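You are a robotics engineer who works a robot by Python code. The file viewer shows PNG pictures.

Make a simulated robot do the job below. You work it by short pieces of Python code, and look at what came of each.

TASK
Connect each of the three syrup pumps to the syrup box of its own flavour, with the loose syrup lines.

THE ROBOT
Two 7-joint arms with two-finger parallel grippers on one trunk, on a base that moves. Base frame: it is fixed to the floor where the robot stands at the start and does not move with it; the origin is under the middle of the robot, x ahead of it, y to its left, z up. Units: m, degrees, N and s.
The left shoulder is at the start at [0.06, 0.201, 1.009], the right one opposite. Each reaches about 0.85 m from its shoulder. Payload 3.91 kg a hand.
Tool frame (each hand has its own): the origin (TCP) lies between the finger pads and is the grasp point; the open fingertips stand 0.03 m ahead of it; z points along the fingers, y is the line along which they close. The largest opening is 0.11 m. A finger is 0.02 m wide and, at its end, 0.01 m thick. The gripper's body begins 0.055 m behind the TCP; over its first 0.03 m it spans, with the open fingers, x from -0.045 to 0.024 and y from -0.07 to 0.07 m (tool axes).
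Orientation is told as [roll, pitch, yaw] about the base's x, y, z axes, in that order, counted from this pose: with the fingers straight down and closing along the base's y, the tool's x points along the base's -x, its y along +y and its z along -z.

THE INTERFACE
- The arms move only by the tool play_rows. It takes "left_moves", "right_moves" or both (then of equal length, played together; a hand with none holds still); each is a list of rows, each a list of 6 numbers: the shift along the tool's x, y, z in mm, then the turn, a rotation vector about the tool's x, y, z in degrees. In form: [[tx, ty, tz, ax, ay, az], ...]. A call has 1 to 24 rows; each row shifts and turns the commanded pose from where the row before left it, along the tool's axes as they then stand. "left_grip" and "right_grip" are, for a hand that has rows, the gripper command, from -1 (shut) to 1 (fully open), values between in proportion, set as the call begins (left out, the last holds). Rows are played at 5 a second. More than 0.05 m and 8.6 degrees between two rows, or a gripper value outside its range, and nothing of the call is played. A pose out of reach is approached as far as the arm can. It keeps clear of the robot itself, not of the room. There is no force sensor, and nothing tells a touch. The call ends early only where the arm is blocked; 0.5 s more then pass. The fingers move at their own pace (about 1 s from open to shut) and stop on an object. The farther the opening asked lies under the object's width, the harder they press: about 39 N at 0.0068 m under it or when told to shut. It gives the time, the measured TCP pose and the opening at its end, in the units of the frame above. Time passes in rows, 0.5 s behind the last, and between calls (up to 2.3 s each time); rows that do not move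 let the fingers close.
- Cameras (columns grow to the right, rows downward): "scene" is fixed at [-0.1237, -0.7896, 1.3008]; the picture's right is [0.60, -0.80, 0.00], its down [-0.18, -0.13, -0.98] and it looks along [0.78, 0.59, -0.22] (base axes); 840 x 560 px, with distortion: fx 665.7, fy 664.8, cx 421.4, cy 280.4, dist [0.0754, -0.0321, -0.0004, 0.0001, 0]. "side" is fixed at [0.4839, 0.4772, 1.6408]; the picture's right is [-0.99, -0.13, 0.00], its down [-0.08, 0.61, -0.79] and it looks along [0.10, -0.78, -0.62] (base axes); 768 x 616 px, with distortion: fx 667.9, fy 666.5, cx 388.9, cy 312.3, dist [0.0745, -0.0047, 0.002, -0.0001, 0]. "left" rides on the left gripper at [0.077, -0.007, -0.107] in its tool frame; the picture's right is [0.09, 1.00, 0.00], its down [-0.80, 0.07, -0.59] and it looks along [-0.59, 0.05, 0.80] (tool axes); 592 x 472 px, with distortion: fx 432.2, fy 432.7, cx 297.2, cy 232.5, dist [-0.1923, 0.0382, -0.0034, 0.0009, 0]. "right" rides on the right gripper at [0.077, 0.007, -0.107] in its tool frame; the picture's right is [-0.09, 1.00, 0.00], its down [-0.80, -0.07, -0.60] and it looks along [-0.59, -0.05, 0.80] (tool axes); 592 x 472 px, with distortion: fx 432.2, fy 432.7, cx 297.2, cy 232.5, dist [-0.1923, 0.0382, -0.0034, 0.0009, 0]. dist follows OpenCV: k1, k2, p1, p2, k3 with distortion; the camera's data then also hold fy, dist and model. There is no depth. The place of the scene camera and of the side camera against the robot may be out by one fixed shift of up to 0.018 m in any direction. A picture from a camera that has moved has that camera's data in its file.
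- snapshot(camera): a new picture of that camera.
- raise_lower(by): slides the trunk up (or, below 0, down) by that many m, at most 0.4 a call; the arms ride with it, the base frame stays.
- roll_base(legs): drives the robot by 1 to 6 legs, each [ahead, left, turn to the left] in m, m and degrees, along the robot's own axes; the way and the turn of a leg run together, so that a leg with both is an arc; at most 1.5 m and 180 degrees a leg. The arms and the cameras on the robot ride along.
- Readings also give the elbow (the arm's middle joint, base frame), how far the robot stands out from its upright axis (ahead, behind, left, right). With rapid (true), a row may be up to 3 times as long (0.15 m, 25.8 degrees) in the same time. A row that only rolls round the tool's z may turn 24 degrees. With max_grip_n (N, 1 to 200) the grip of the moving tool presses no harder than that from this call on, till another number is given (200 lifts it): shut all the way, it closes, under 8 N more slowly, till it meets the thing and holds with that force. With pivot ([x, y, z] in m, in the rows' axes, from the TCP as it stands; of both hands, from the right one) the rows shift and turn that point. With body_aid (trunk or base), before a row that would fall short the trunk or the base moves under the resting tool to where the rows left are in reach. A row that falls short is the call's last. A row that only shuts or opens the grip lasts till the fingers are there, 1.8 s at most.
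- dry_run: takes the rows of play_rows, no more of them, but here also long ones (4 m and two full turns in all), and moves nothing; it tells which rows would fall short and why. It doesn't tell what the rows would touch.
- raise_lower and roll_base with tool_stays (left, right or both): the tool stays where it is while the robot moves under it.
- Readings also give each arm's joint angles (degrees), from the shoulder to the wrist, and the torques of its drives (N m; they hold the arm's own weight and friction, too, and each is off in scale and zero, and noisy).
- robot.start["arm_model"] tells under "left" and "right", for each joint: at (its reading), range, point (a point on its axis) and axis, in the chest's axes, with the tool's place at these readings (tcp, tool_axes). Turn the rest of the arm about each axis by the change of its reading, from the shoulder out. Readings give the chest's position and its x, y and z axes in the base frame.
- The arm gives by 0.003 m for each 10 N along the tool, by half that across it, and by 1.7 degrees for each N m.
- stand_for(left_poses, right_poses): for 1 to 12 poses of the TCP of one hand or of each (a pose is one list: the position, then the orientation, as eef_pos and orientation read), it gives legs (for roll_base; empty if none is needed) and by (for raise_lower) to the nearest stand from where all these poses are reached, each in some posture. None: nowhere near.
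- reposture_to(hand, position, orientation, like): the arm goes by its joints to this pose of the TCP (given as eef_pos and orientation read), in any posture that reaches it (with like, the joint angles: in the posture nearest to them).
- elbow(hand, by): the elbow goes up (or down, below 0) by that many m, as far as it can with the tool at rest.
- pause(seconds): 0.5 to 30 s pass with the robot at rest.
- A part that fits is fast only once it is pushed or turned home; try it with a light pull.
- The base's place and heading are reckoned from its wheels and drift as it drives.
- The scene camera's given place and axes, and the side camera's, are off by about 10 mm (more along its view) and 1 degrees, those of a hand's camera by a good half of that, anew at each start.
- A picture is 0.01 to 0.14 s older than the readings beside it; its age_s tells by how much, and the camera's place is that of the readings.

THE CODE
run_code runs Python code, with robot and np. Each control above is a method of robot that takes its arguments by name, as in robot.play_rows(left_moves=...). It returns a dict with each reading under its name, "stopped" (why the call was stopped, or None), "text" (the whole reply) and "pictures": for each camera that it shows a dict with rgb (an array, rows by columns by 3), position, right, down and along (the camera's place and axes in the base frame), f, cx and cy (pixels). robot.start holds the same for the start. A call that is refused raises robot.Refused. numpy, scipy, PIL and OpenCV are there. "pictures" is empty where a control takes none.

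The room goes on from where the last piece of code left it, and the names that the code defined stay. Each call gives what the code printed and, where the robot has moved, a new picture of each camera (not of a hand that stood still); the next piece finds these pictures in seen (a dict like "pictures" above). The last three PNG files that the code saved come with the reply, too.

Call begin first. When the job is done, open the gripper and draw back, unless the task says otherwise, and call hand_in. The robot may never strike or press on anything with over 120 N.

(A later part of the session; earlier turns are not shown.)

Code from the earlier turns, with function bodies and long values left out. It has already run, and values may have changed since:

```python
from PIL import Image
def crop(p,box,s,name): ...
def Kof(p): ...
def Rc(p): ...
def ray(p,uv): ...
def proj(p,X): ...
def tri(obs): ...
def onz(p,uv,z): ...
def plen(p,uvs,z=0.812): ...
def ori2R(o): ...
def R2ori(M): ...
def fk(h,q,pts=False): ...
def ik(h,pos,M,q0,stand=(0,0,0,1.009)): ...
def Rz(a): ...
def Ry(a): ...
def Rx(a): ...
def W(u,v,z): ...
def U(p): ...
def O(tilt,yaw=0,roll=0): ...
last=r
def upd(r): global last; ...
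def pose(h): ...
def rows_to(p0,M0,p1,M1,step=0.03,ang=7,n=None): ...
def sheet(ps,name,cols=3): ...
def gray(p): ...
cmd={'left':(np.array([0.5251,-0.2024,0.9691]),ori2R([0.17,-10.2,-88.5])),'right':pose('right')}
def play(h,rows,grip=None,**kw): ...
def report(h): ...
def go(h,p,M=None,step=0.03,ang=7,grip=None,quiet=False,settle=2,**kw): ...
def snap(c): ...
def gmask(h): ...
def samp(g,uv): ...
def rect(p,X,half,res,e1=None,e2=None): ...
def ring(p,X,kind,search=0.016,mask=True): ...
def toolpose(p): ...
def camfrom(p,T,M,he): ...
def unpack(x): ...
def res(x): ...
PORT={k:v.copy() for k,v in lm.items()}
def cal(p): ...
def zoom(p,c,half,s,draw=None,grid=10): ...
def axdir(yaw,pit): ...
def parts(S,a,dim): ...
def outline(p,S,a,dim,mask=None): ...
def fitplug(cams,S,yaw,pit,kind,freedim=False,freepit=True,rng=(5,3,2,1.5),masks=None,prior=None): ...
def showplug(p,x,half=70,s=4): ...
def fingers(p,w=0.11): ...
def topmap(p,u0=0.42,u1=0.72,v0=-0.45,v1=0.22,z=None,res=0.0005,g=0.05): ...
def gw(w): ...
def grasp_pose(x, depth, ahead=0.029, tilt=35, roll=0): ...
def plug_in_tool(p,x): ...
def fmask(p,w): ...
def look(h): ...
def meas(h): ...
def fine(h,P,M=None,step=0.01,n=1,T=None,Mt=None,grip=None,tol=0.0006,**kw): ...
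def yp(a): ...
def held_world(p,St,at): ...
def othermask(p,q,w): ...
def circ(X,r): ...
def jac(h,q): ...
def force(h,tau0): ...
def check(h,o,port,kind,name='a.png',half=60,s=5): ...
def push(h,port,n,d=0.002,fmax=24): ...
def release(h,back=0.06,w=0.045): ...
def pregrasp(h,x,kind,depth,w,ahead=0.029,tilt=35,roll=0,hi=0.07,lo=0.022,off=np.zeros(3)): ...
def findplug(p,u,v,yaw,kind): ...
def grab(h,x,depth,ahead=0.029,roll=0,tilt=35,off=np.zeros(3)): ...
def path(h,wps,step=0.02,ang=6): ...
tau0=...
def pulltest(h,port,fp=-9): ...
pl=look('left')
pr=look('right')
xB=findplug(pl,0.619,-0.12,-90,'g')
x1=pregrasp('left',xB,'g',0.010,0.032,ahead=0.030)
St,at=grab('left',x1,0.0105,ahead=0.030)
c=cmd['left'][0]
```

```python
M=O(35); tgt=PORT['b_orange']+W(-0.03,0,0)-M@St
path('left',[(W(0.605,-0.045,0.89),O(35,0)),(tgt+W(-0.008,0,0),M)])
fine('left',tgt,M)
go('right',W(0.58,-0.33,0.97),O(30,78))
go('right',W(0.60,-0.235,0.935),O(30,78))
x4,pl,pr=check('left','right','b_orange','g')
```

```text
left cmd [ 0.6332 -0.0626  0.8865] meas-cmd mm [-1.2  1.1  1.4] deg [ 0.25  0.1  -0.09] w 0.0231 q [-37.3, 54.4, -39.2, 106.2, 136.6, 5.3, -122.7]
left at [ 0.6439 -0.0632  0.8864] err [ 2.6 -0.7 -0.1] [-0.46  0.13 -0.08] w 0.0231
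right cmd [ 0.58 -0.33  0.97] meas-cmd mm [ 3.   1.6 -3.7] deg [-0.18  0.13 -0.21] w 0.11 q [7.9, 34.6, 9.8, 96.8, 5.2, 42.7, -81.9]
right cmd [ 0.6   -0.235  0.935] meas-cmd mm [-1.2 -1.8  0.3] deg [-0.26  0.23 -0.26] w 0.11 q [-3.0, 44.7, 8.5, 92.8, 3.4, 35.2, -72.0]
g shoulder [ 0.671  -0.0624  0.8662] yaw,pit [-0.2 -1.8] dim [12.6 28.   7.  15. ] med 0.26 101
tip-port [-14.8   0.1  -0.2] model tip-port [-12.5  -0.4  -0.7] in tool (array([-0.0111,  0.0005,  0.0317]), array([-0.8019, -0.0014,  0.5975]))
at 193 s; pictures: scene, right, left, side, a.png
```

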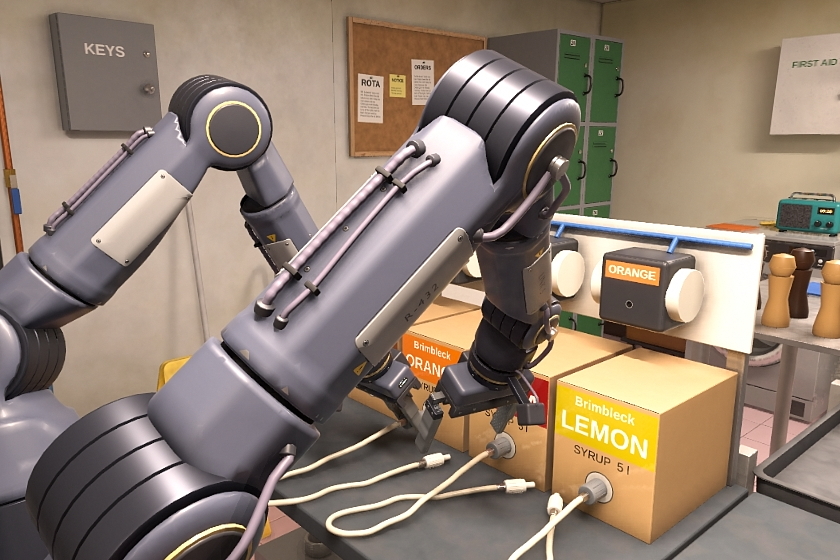

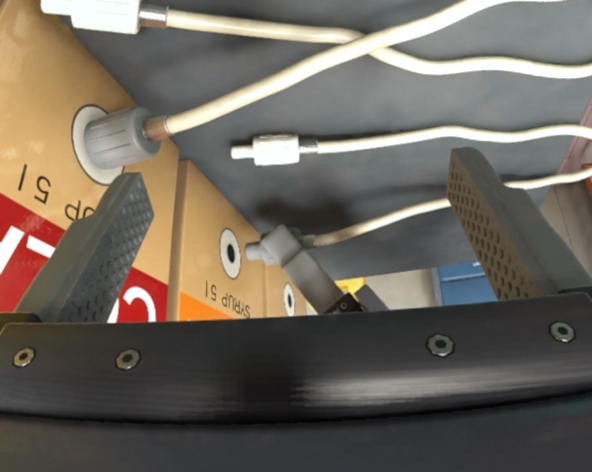

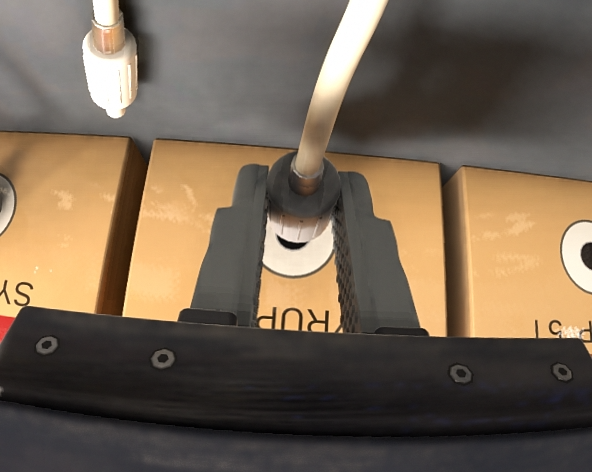

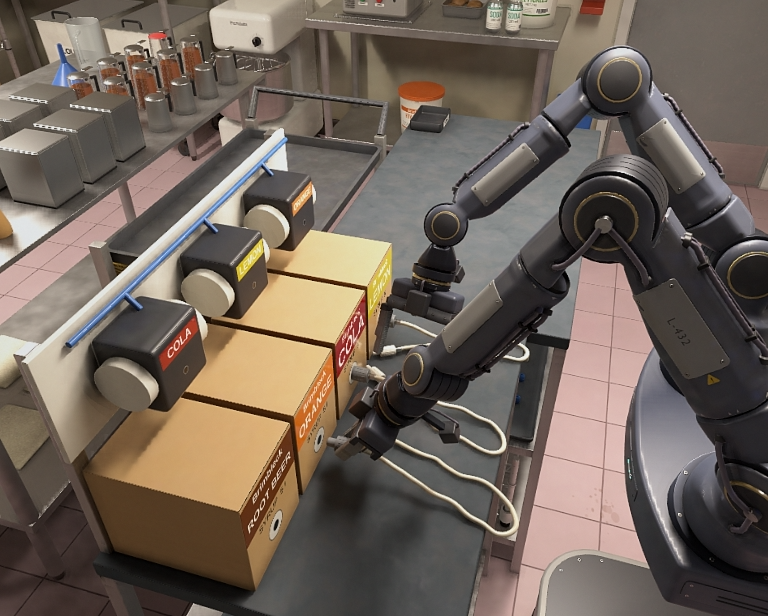

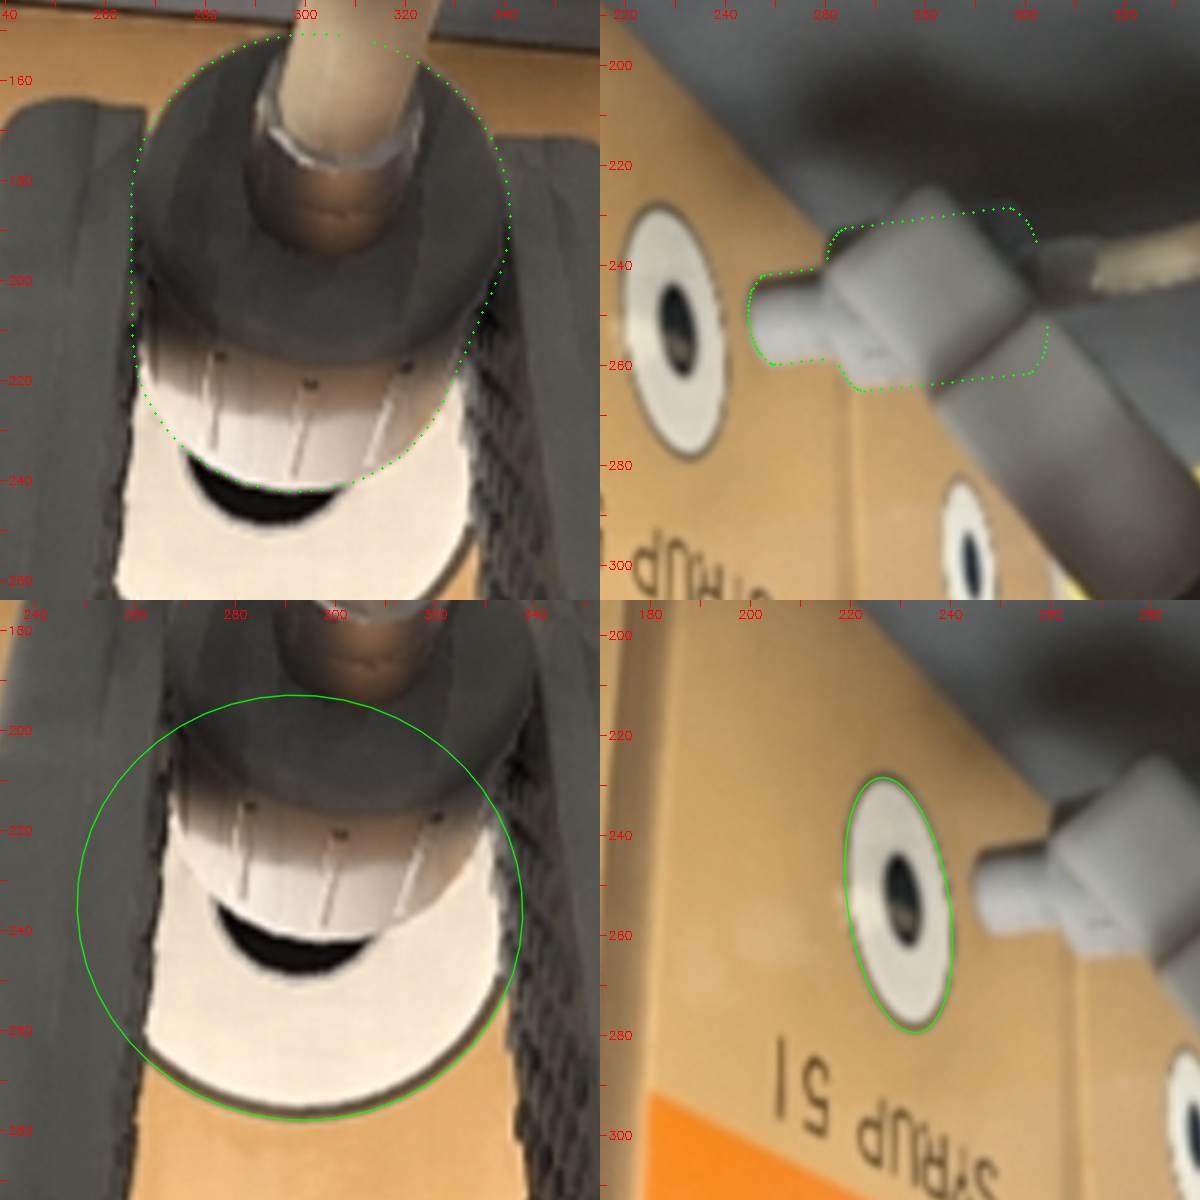

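```python
St,at=(plug_in_tool(pl,x4)[0]+St)/2,at; St[1]=0.0005
go('left',cmd['left'][0]+W(0.011,0,0),step=0.004)
x4,pl,pr=check('left','right','b_orange','g')
e=U(x4[:3]+0.015*axdir(x4[3],x4[4])-PORT['b_orange'])
if np.hypot(e[1],e[2])<0.0015:
    go('left',cmd['left'][0]+W(0.0005,-e[1]*0.8,-e[2]*0.8),step=0.005)
    tau0=np.array(last['left_joint torques'])
    push('left','b_orange',15,0.002,fmax=26)
    x4,pl,pr=check('left','right','b_orange','g','b.png')
```

```text
left cmd [ 0.6534 -0.064   0.8848] meas-cmd mm [0.8 1.2 0.1] deg [-0.23  0.28 -0.07] w 0.0231 q [-32.7, 54.4, -34.4, 101.6, 134.1, 2.2, -122.2]
g shoulder [ 0.682  -0.0626  0.865 ] yaw,pit [ 0.3 -0.7] dim [12.6 28.   7.  15. ] med 0.29 92
tip-port [-3.7  0.  -1.1] model tip-port [-3.4 -0.3 -1.3] in tool (array([-0.0117,  0.0007,  0.0323]), array([-0.8136,  0.0057,  0.5814]))
left cmd [ 0.6539 -0.064   0.8857] meas-cmd mm [ 0.5  1.8 -0.7] deg [-0.15  0.28 -0.11] w 0.0231 q [-32.6, 54.4, -34.3, 101.5, 134.0, 2.2, -122.3]
cmd u 0.6559 shoulder-port [-17.4  -0.8   0.3] F [ 1.   0.1 -0.8]
cmd u 0.6579 shoulder-port [-13.7   0.    0.8] F [-0.1 -0.1  0.5]
cmd u 0.6599 shoulder-port [-13.4   0.4   0.4] F [ 2.6 -0.9  0.9]
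cmd u 0.6619 shoulder-port [-10.9  -1.4   0.2] F [ 2.7 -0.3  3.4]
cmd u 0.6639 shoulder-port [-11.2  -0.5   0.2] F [ 5.5 -1.1  2.9]
cmd u 0.6659 shoulder-port [-7.6  0.4 -1.1] F [ 5.4 -3.1  1.5]
cmd u 0.6679 shoulder-port [-6.  -1.   0.6] F [ 5.1 -1.8  3.1]
cmd u 0.6699 shoulder-port [-5.7 -1.   0.7] F [ 8.3 -1.7  3.4]
cmd u 0.6719 shoulder-port [-6.5  0.5 -0.8] F [11.   0.1  2.3]
cmd u 0.6739 shoulder-port [-4.3  0.9 -0.8] F [15.1 -0.9  1.8]
cmd u 0.6759 shoulder-port [-1.4 -0.1 -0.3] F [11.4 -0.8  2.1]
cmd u 0.6779 shoulder-port [-0.8 -0.2 -0.3] F [15.8 -1.3  0.4]
cmd u 0.6799 shoulder-port [ 0.1  0.3 -0.5] F [17.9 -1.2 -0.2]
cmd u 0.6819 shoulder-port [ 0.1  0.4 -0.5] F [21.5 -1.3 -1.1]
cmd u 0.6839 shoulder-port [ 0.2  0.4 -0.5] F [23.5 -1.2 -0.4]
g shoulder [ 0.701  -0.0628  0.8661] yaw,pit [-1.1 -0.5] dim [12.6 28.   7.  15. ] med 0.19 55
tip-port [15.2 -0.5  0. ] model tip-port [15.3 -0.2 -0.3] in tool (array([-0.0118,  0.0005,  0.0326]), array([-0.8248, -0.0213,  0.5651]))
at 203 s; pictures: scene, left, side, a.png, b.png
```

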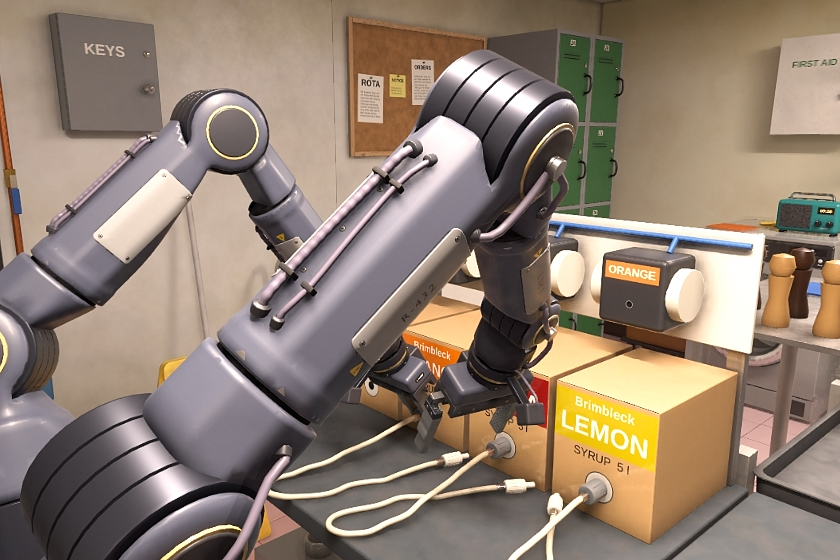

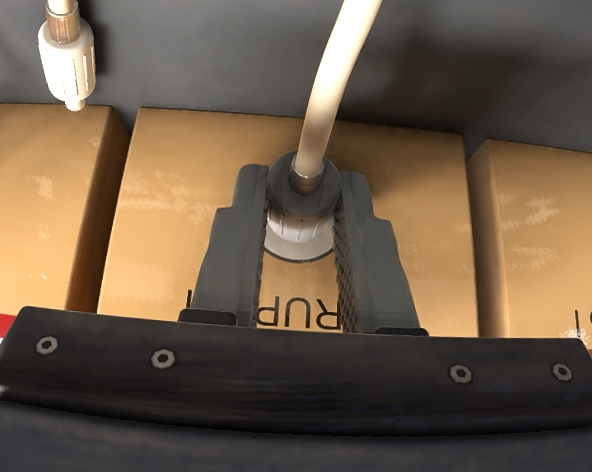

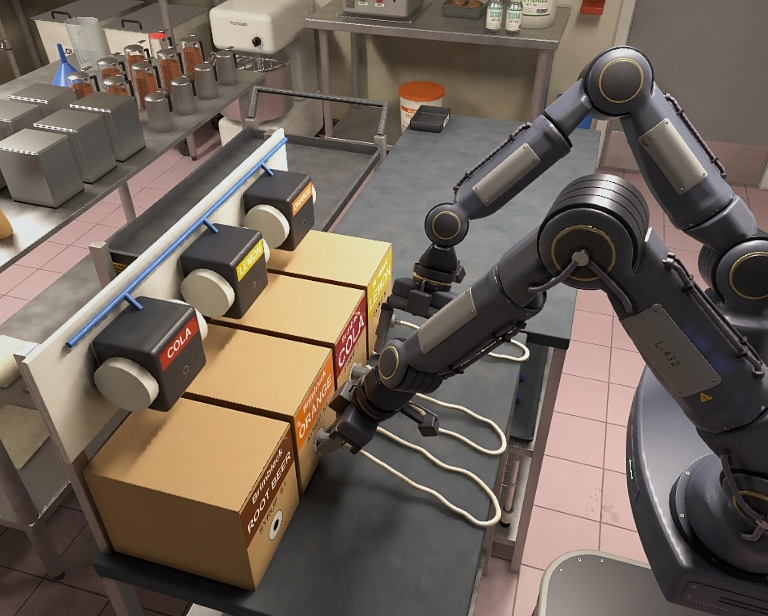

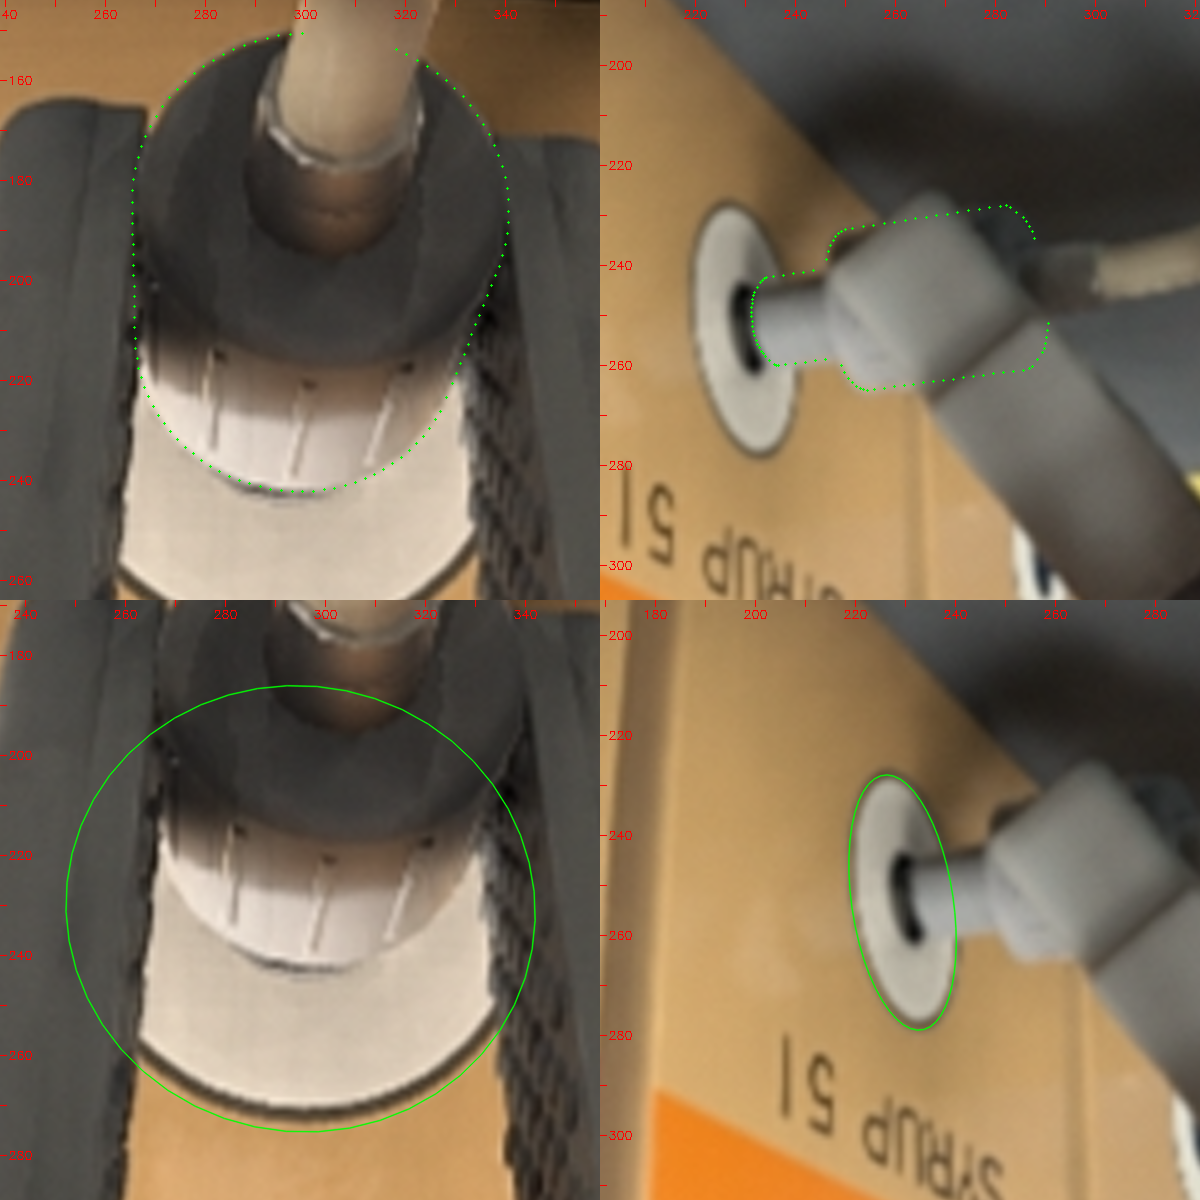

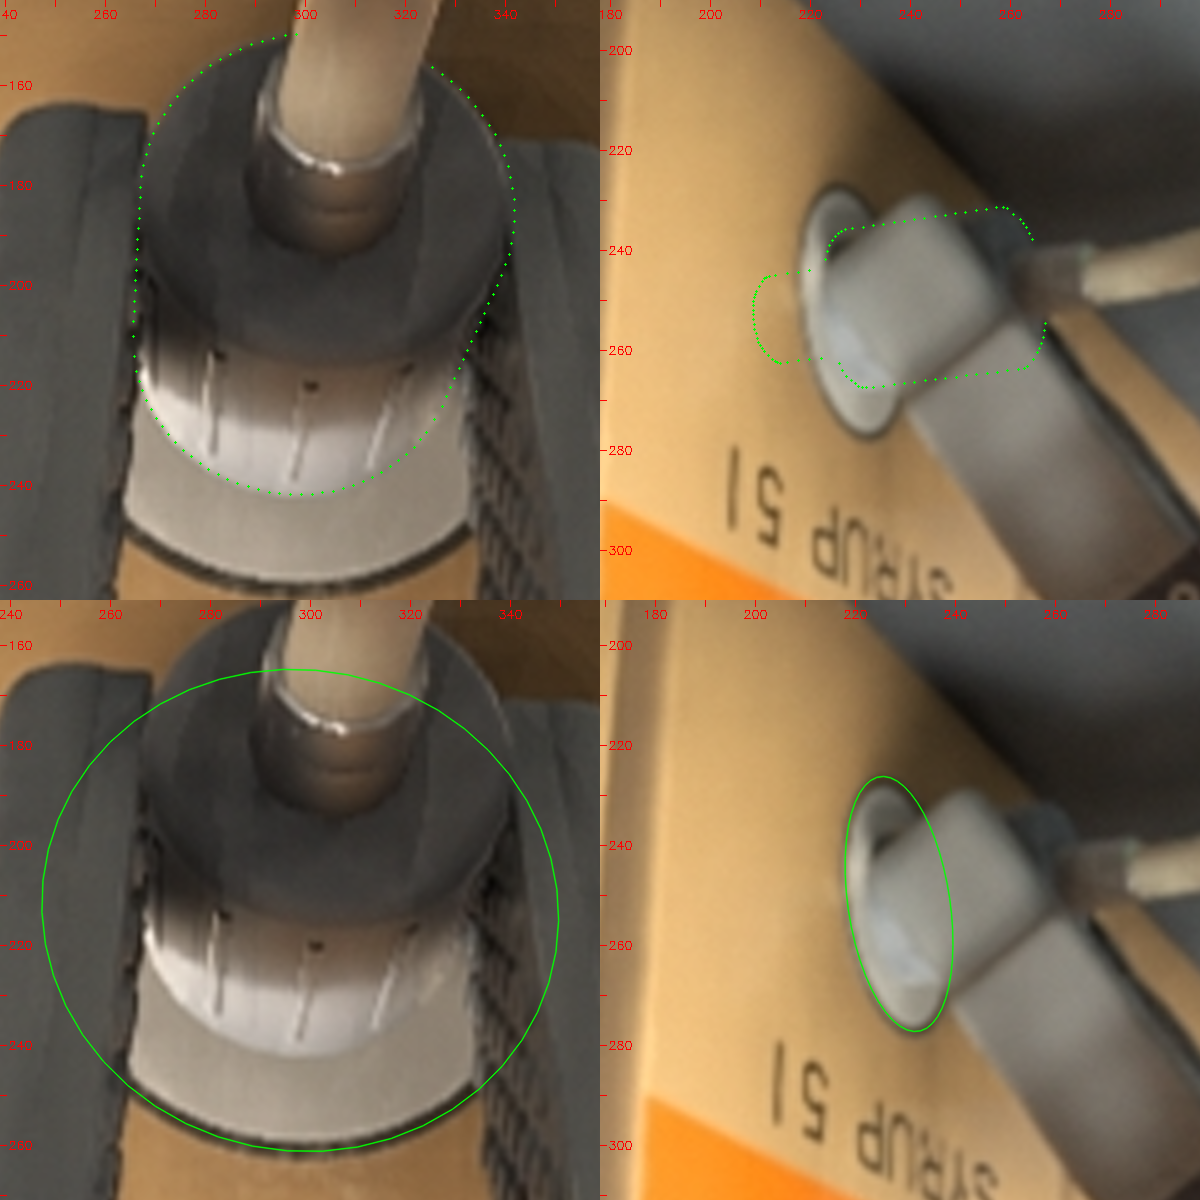

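```python
push('left','b_orange',1,0.0015)
pulltest('left','b_orange',-7)
push('left','b_orange',1,0.004)
go('right',W(0.55,-0.42,1.02),O(20,50))
release('left')
go('left',W(0.52,-0.10,1.02),O(5,0),grip=1)
go('right',W(0.50,-0.40,1.02),O(0,0))
pl=look('left'); pr=look('right')
sheet([topmap(pl,0.36,0.72,-0.5,0.2),topmap(pr,0.36,0.72,-0.5,0.2)],'a.png',1)
```

```text
cmd u 0.6854 shoulder-port [ 0.2  0.4 -0.5] F [27.9 -2.5 -0.1]
cmd u 0.6834 shoulder-port [ 0.3  0.3 -0.5] F [24.6 -2.2 -1.8]
cmd u 0.6814 shoulder-port [ 0.3  0.2 -0.4] F [22.  -1.7 -1.7]
cmd u 0.6794 shoulder-port [ 0.3  0.3 -0.5] F [18.8 -2.  -1.5]
cmd u 0.6774 shoulder-port [ 0.3  0.2 -0.4] F [15.6 -1.7 -1.2]
cmd u 0.6754 shoulder-port [ 0.3  0.2 -0.5] F [ 8.8 -2.2 -0.2]
cmd u 0.6734 shoulder-port [ 0.2  0.2 -0.4] F [ 3.  -2.9  0.9]
cmd u 0.6714 shoulder-port [ 0.3  0.2 -0.4] F [ 0.3 -2.4 -0.2]
cmd u 0.6694 shoulder-port [ 0.3  0.3 -0.3] F [-7.4 -1.6  2.6]
cmd u 0.6734 shoulder-port [ 0.2  0.2 -0.3] F [0.4 0.3 1.9]
right cmd [ 0.55 -0.42  1.02] meas-cmd mm [ 1.3 -2.  -0.1] deg [-0.06 -0.07 -0.09] w 0.11 q [-3.1, 18.4, -8.7, 104.3, -1.2, 44.1, -55.4]
left cmd [ 0.6389 -0.0638  0.9348] meas-cmd mm [-1.8 -1.2 -0.6] deg [ 0.02  0.18 -0.19] w 0.0452 q [-33.9, 44.9, -31.4, 104.9, 136.7, -4.9, -128.3]
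left cmd [ 0.52 -0.1   1.02] meas-cmd mm [-1.  -0.4  1. ] deg [ 0.1  -0.1  -0.05] w 0.1098 q [-13.4, 28.1, 11.4, 101.4, 149.3, -58.4, -140.1]
right cmd [ 0.5  -0.4   1.02] meas-cmd mm [0.3 0.4 0.7] deg [-0.5  -0.1  -0.36] w 0.11 q [-26.4, 21.0, -23.0, 105.7, -14.8, 57.2, 14.2]
at 217 s; pictures: scene, right, left, side, a.png
```

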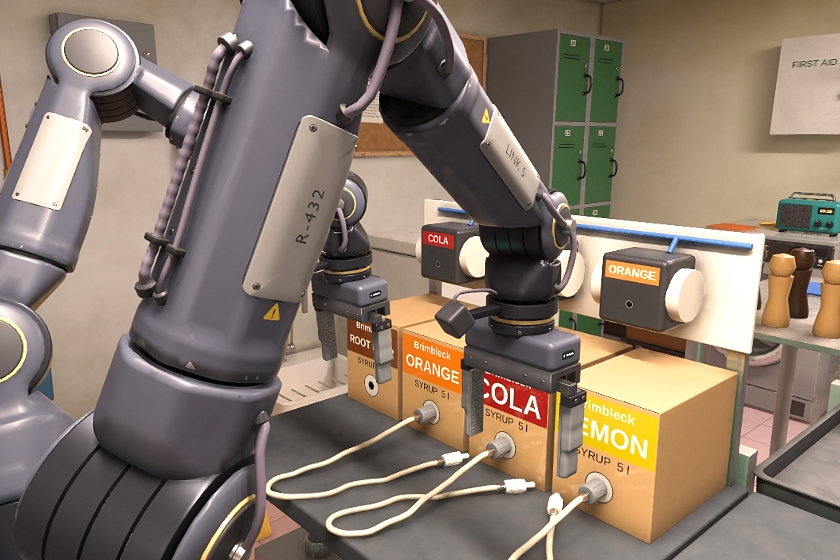

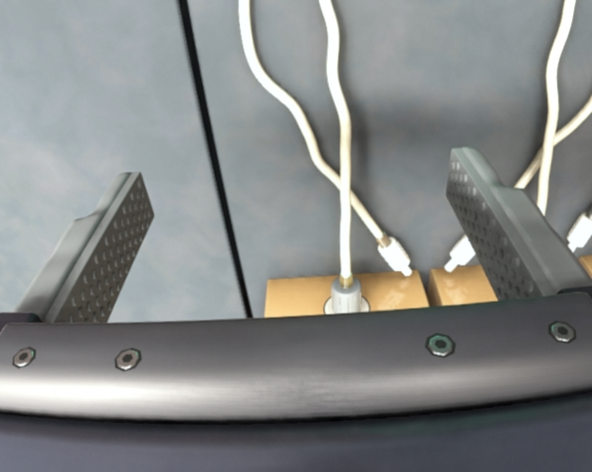

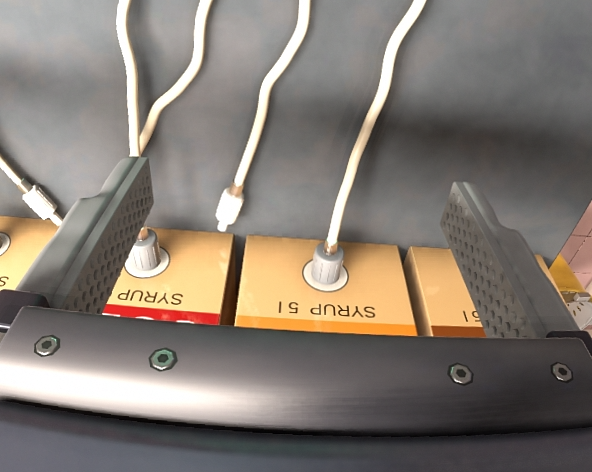

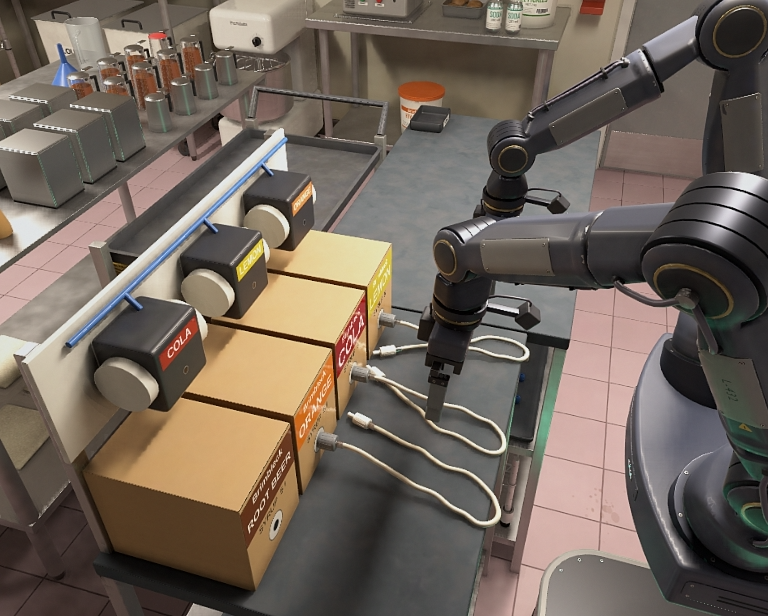

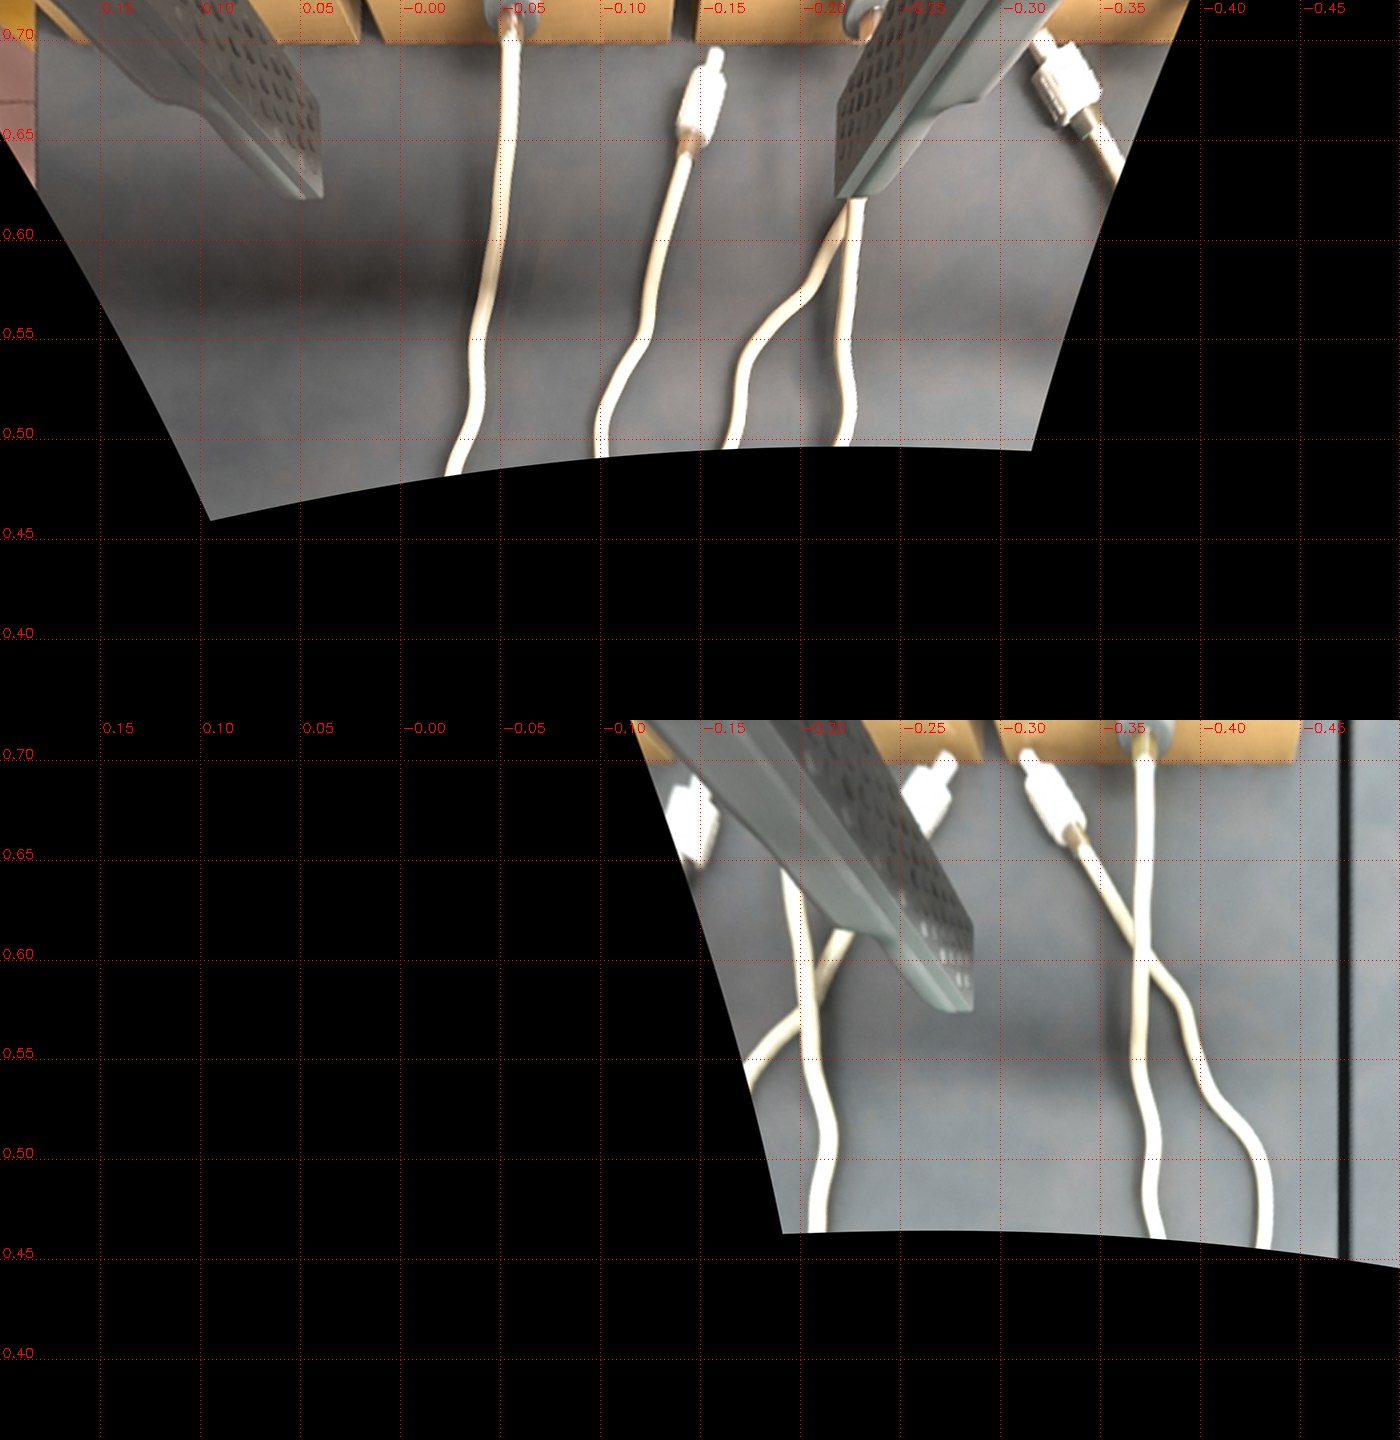

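```python
xBw=findplug(pl,0.677,-0.154,-13,'w'); Image.fromarray(showplug(pl,xBw)).save('b.png')
go('left',W(0.50,0.12,1.12),O(10,0))
P=W(0.50,0.12,1.12); Mq=O(20,-10)
r=upd(robot.reposture_to(hand='left',position=list(map(float,P)),orientation=list(map(float,R2ori(Mq))),like=[0,5,-5,105,-10,45,-10]))
cmd['left']=(P,Mq); report('left')
go('right',W(0.58,-0.16,0.99),O(35,-13),grip=gw(0.032))
x1=pregrasp('right',xBw,'w',0.008,0.032,ahead=0.028)
```

```text
w shoulder [ 0.6749 -0.1531  0.8299] yaw,pit [-16.3   0. ] dim [ 9.2 28.   4.  15. ] med 0.24 83
left cmd [0.5  0.12 1.12] meas-cmd mm [ 3.3  0.5 -1.4] deg [ 0.2   0.2  -0.33] w 0.1098 q [52.4, 10.0, 55.2, 96.5, 149.8, -70.2, -172.7]
left cmd [0.5  0.12 1.12] meas-cmd mm [-0.4 -0.  -0.5] deg [-0.45  0.18 -0.23] w 0.1098 q [30.6, 0.7, 23.2, 103.1, -15.1, 55.3, -15.6]
right cmd [ 0.58 -0.16  0.99] meas-cmd mm [ 1.5 -3.4 -2.3] deg [-0.28 -0.14 -0.13] w 0.032 q [-64.6, 53.2, -37.0, 96.8, -29.4, 30.2, 75.3]
right cmd [ 0.648  -0.1453  0.9222] meas-cmd mm [ 0.9 -0.4 -1. ] deg [-0.5   0.04 -0.06] w 0.032 q [-54.5, 67.5, -34.1, 80.9, -26.4, 30.5, 75.4]
right at [ 0.649  -0.1459  0.8755] err [ 1.  -0.6  1.3] [ 0.12  0.22 -0.06] w 0.032
w shoulder [ 0.676  -0.1542  0.8299] yaw,pit [-16.8   0. ] dim [ 9.2 28.   4.  15. ] med 0.48 84
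shift [ 1.1 -1.1  0. ] -0.4
at 231 s; pictures: scene, right, left, side, b.png, a.png
```

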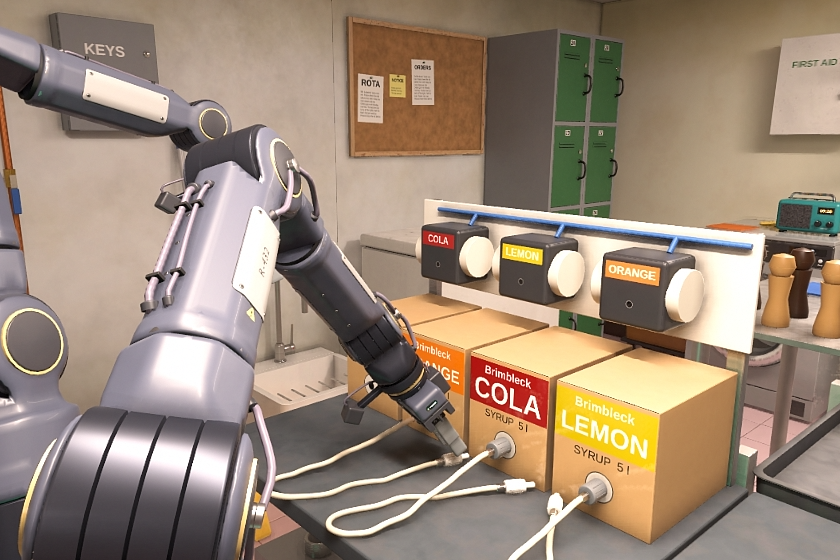

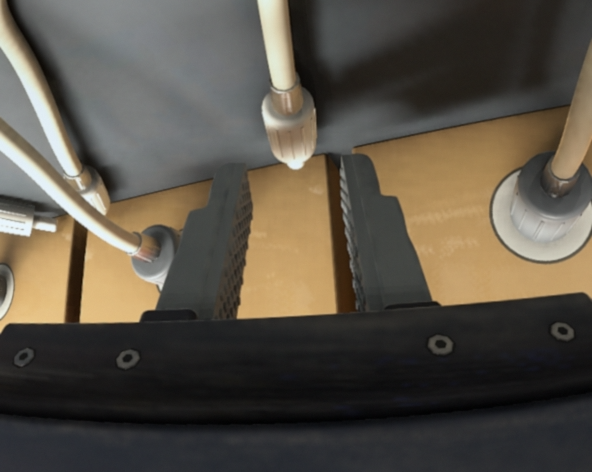

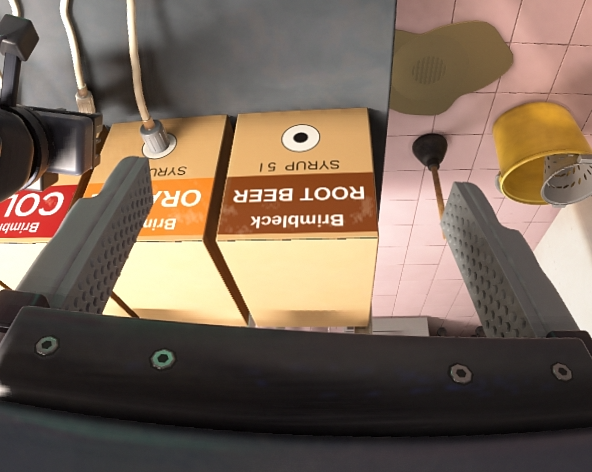

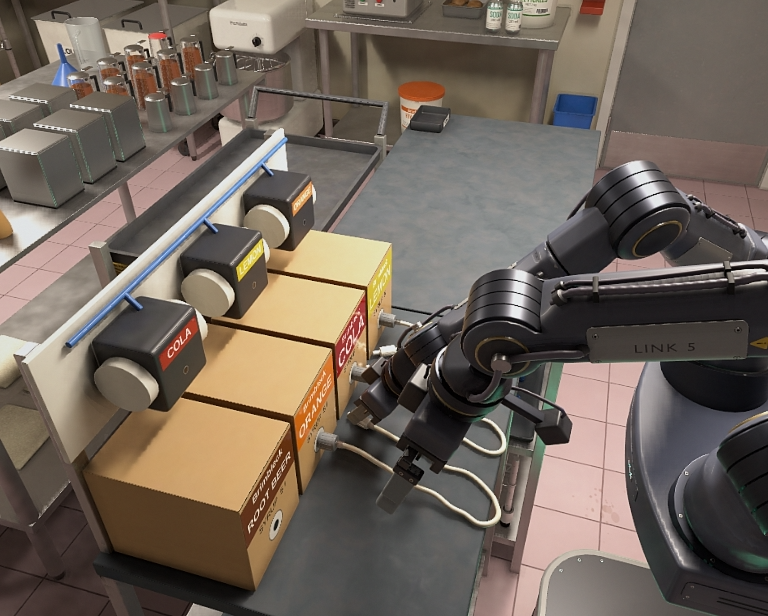

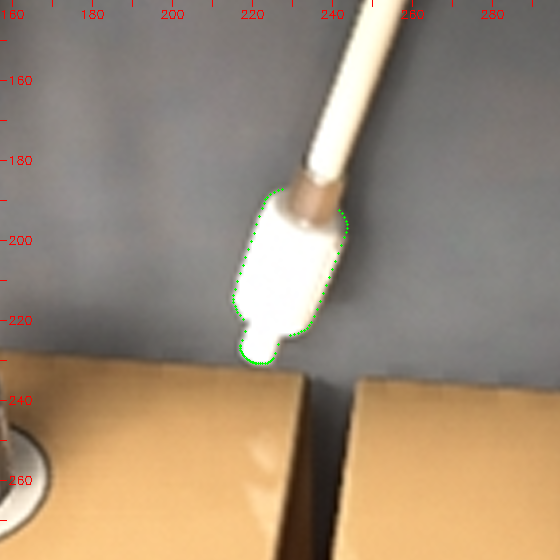

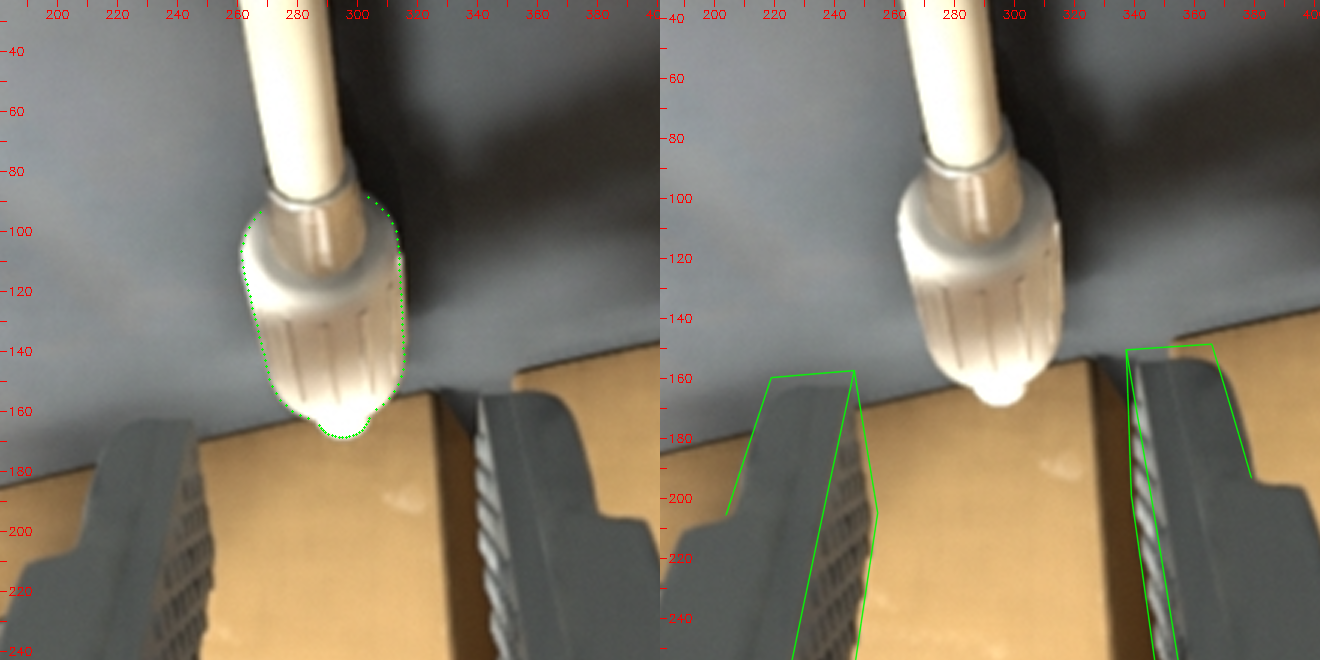

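```python
x1[:3]=(x1[:3]*2+xBw[:3])/3
St,at=grab('right',x1,0.0082,ahead=0.029)
pg=look('right')
c=cmd['right'][0]
path('right',[(c+W(-0.015,0.003,0.05),O(35,-15)),(W(0.62,-0.19,1.02),O(35,-8)),(W(0.66,-0.27,1.10),O(35,0))])
pr=look('right')
sheet([zoom(pg,(295,185),70,4),zoom(pr,(295,185),70,4)],'a.png',2)
```

```text
right at [ 0.6491 -0.1456  0.8578] err [ 1.3 -0.1 -2.2] [ 0.   -0.09 -0.03] w 0.032
right at [ 0.6459 -0.1451  0.8525] err [-1.9  0.4  0.5] [ 0.04 -0.13 -0.01] w 0.032
w 0.0161 in tool [-0.012  -0.0001  0.0363] [-0.8182 -0.0003  0.575 ]
right cmd [ 0.66 -0.27  1.1 ] meas-cmd mm [ 0.7 -0.  -1.4] deg [-0.41 -0.    0.05] w 0.0161 q [-41.4, 33.9, -25.3, 87.9, -27.5, 36.8, 36.3]
at 239 s; pictures: scene, right, side, a.png
```

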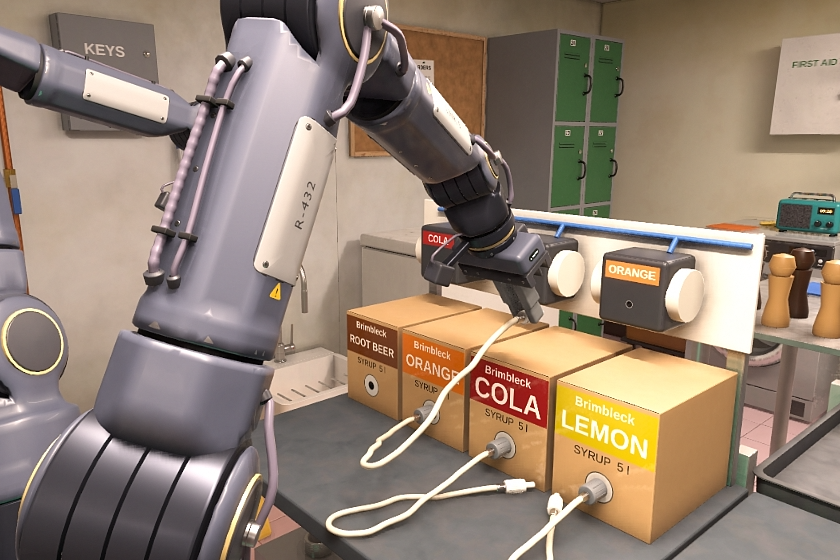

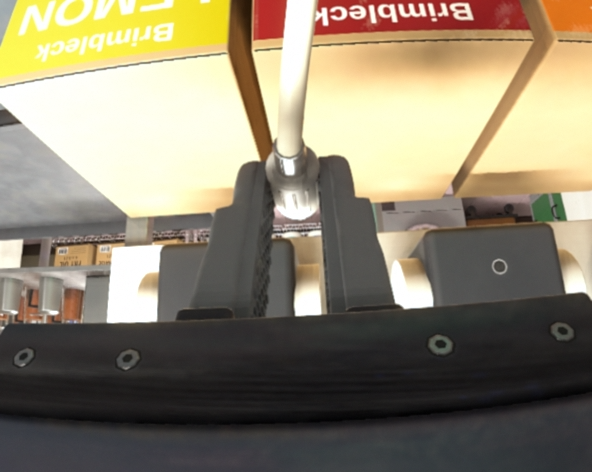

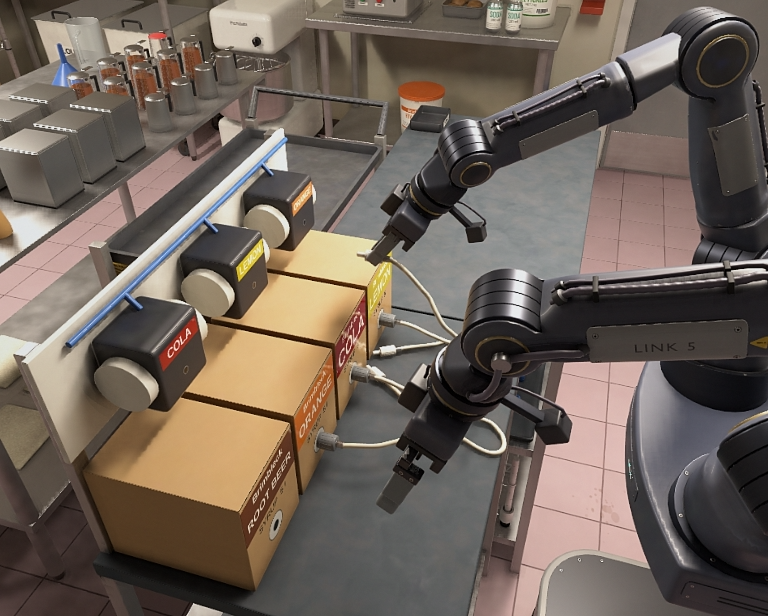

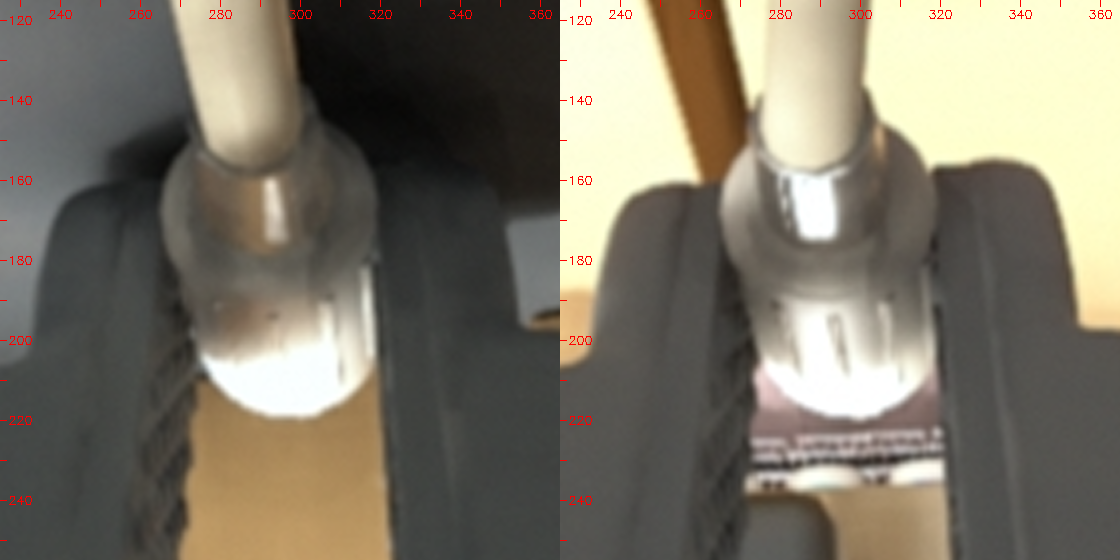

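```python
M=O(35); tgt=PORT['p_orange']+W(-0.03,0,0)-M@St
path('right',[(tgt+W(-0.05,0,0),M),(tgt+W(-0.008,0,0),M)])
fine('right',tgt,M)
go('left',W(0.62,-0.02,1.14),O(30,-60))
go('left',W(0.715,-0.185,1.125),O(35,-78))
x4,pr,pl=check('right','left','p_orange','w',half=50,s=6)
```

```text
right cmd [ 0.7515 -0.3309  1.102 ] meas-cmd mm [ 2.5 -1.  -2.4] deg [-0.41 -0.    0.05] w 0.0161 q [-24.0, 42.0, -18.0, 67.7, -20.0, 41.8, 19.5]
right at [ 0.7594 -0.3304  1.1031] err [-0.1  0.5  1.1] [ 0.21 -0.02  0.02] w 0.0161
left cmd [ 0.62 -0.02  1.14] meas-cmd mm [-2.2  0.3  2. ] deg [ 0.04 -0.08 -0.21] w 0.1098 q [20.2, 26.4, 34.6, 78.4, -11.7, 64.4, -50.3]
left cmd [ 0.715 -0.185  1.125] meas-cmd mm [ 0.3  3.2 -1.8] deg [ 0.11 -0.06 -0.  ] w 0.1098 q [-2.3, 55.3, 34.7, 43.6, -17.7, 74.9, -56.2]
w shoulder [ 0.7889 -0.3326  1.0804] yaw,pit [-2.5 -0.1] dim [ 9.2 28.   4.  15. ] med 0.37 74
tip-port [-16.3  -2.4   1.3] model tip-port [-15.1  -0.4   1.9] in tool (array([-0.0107, -0.0013,  0.0362]), array([-0.8174, -0.0462,  0.5743]))
at 248 s; pictures: scene, right, left, side, a.png
```

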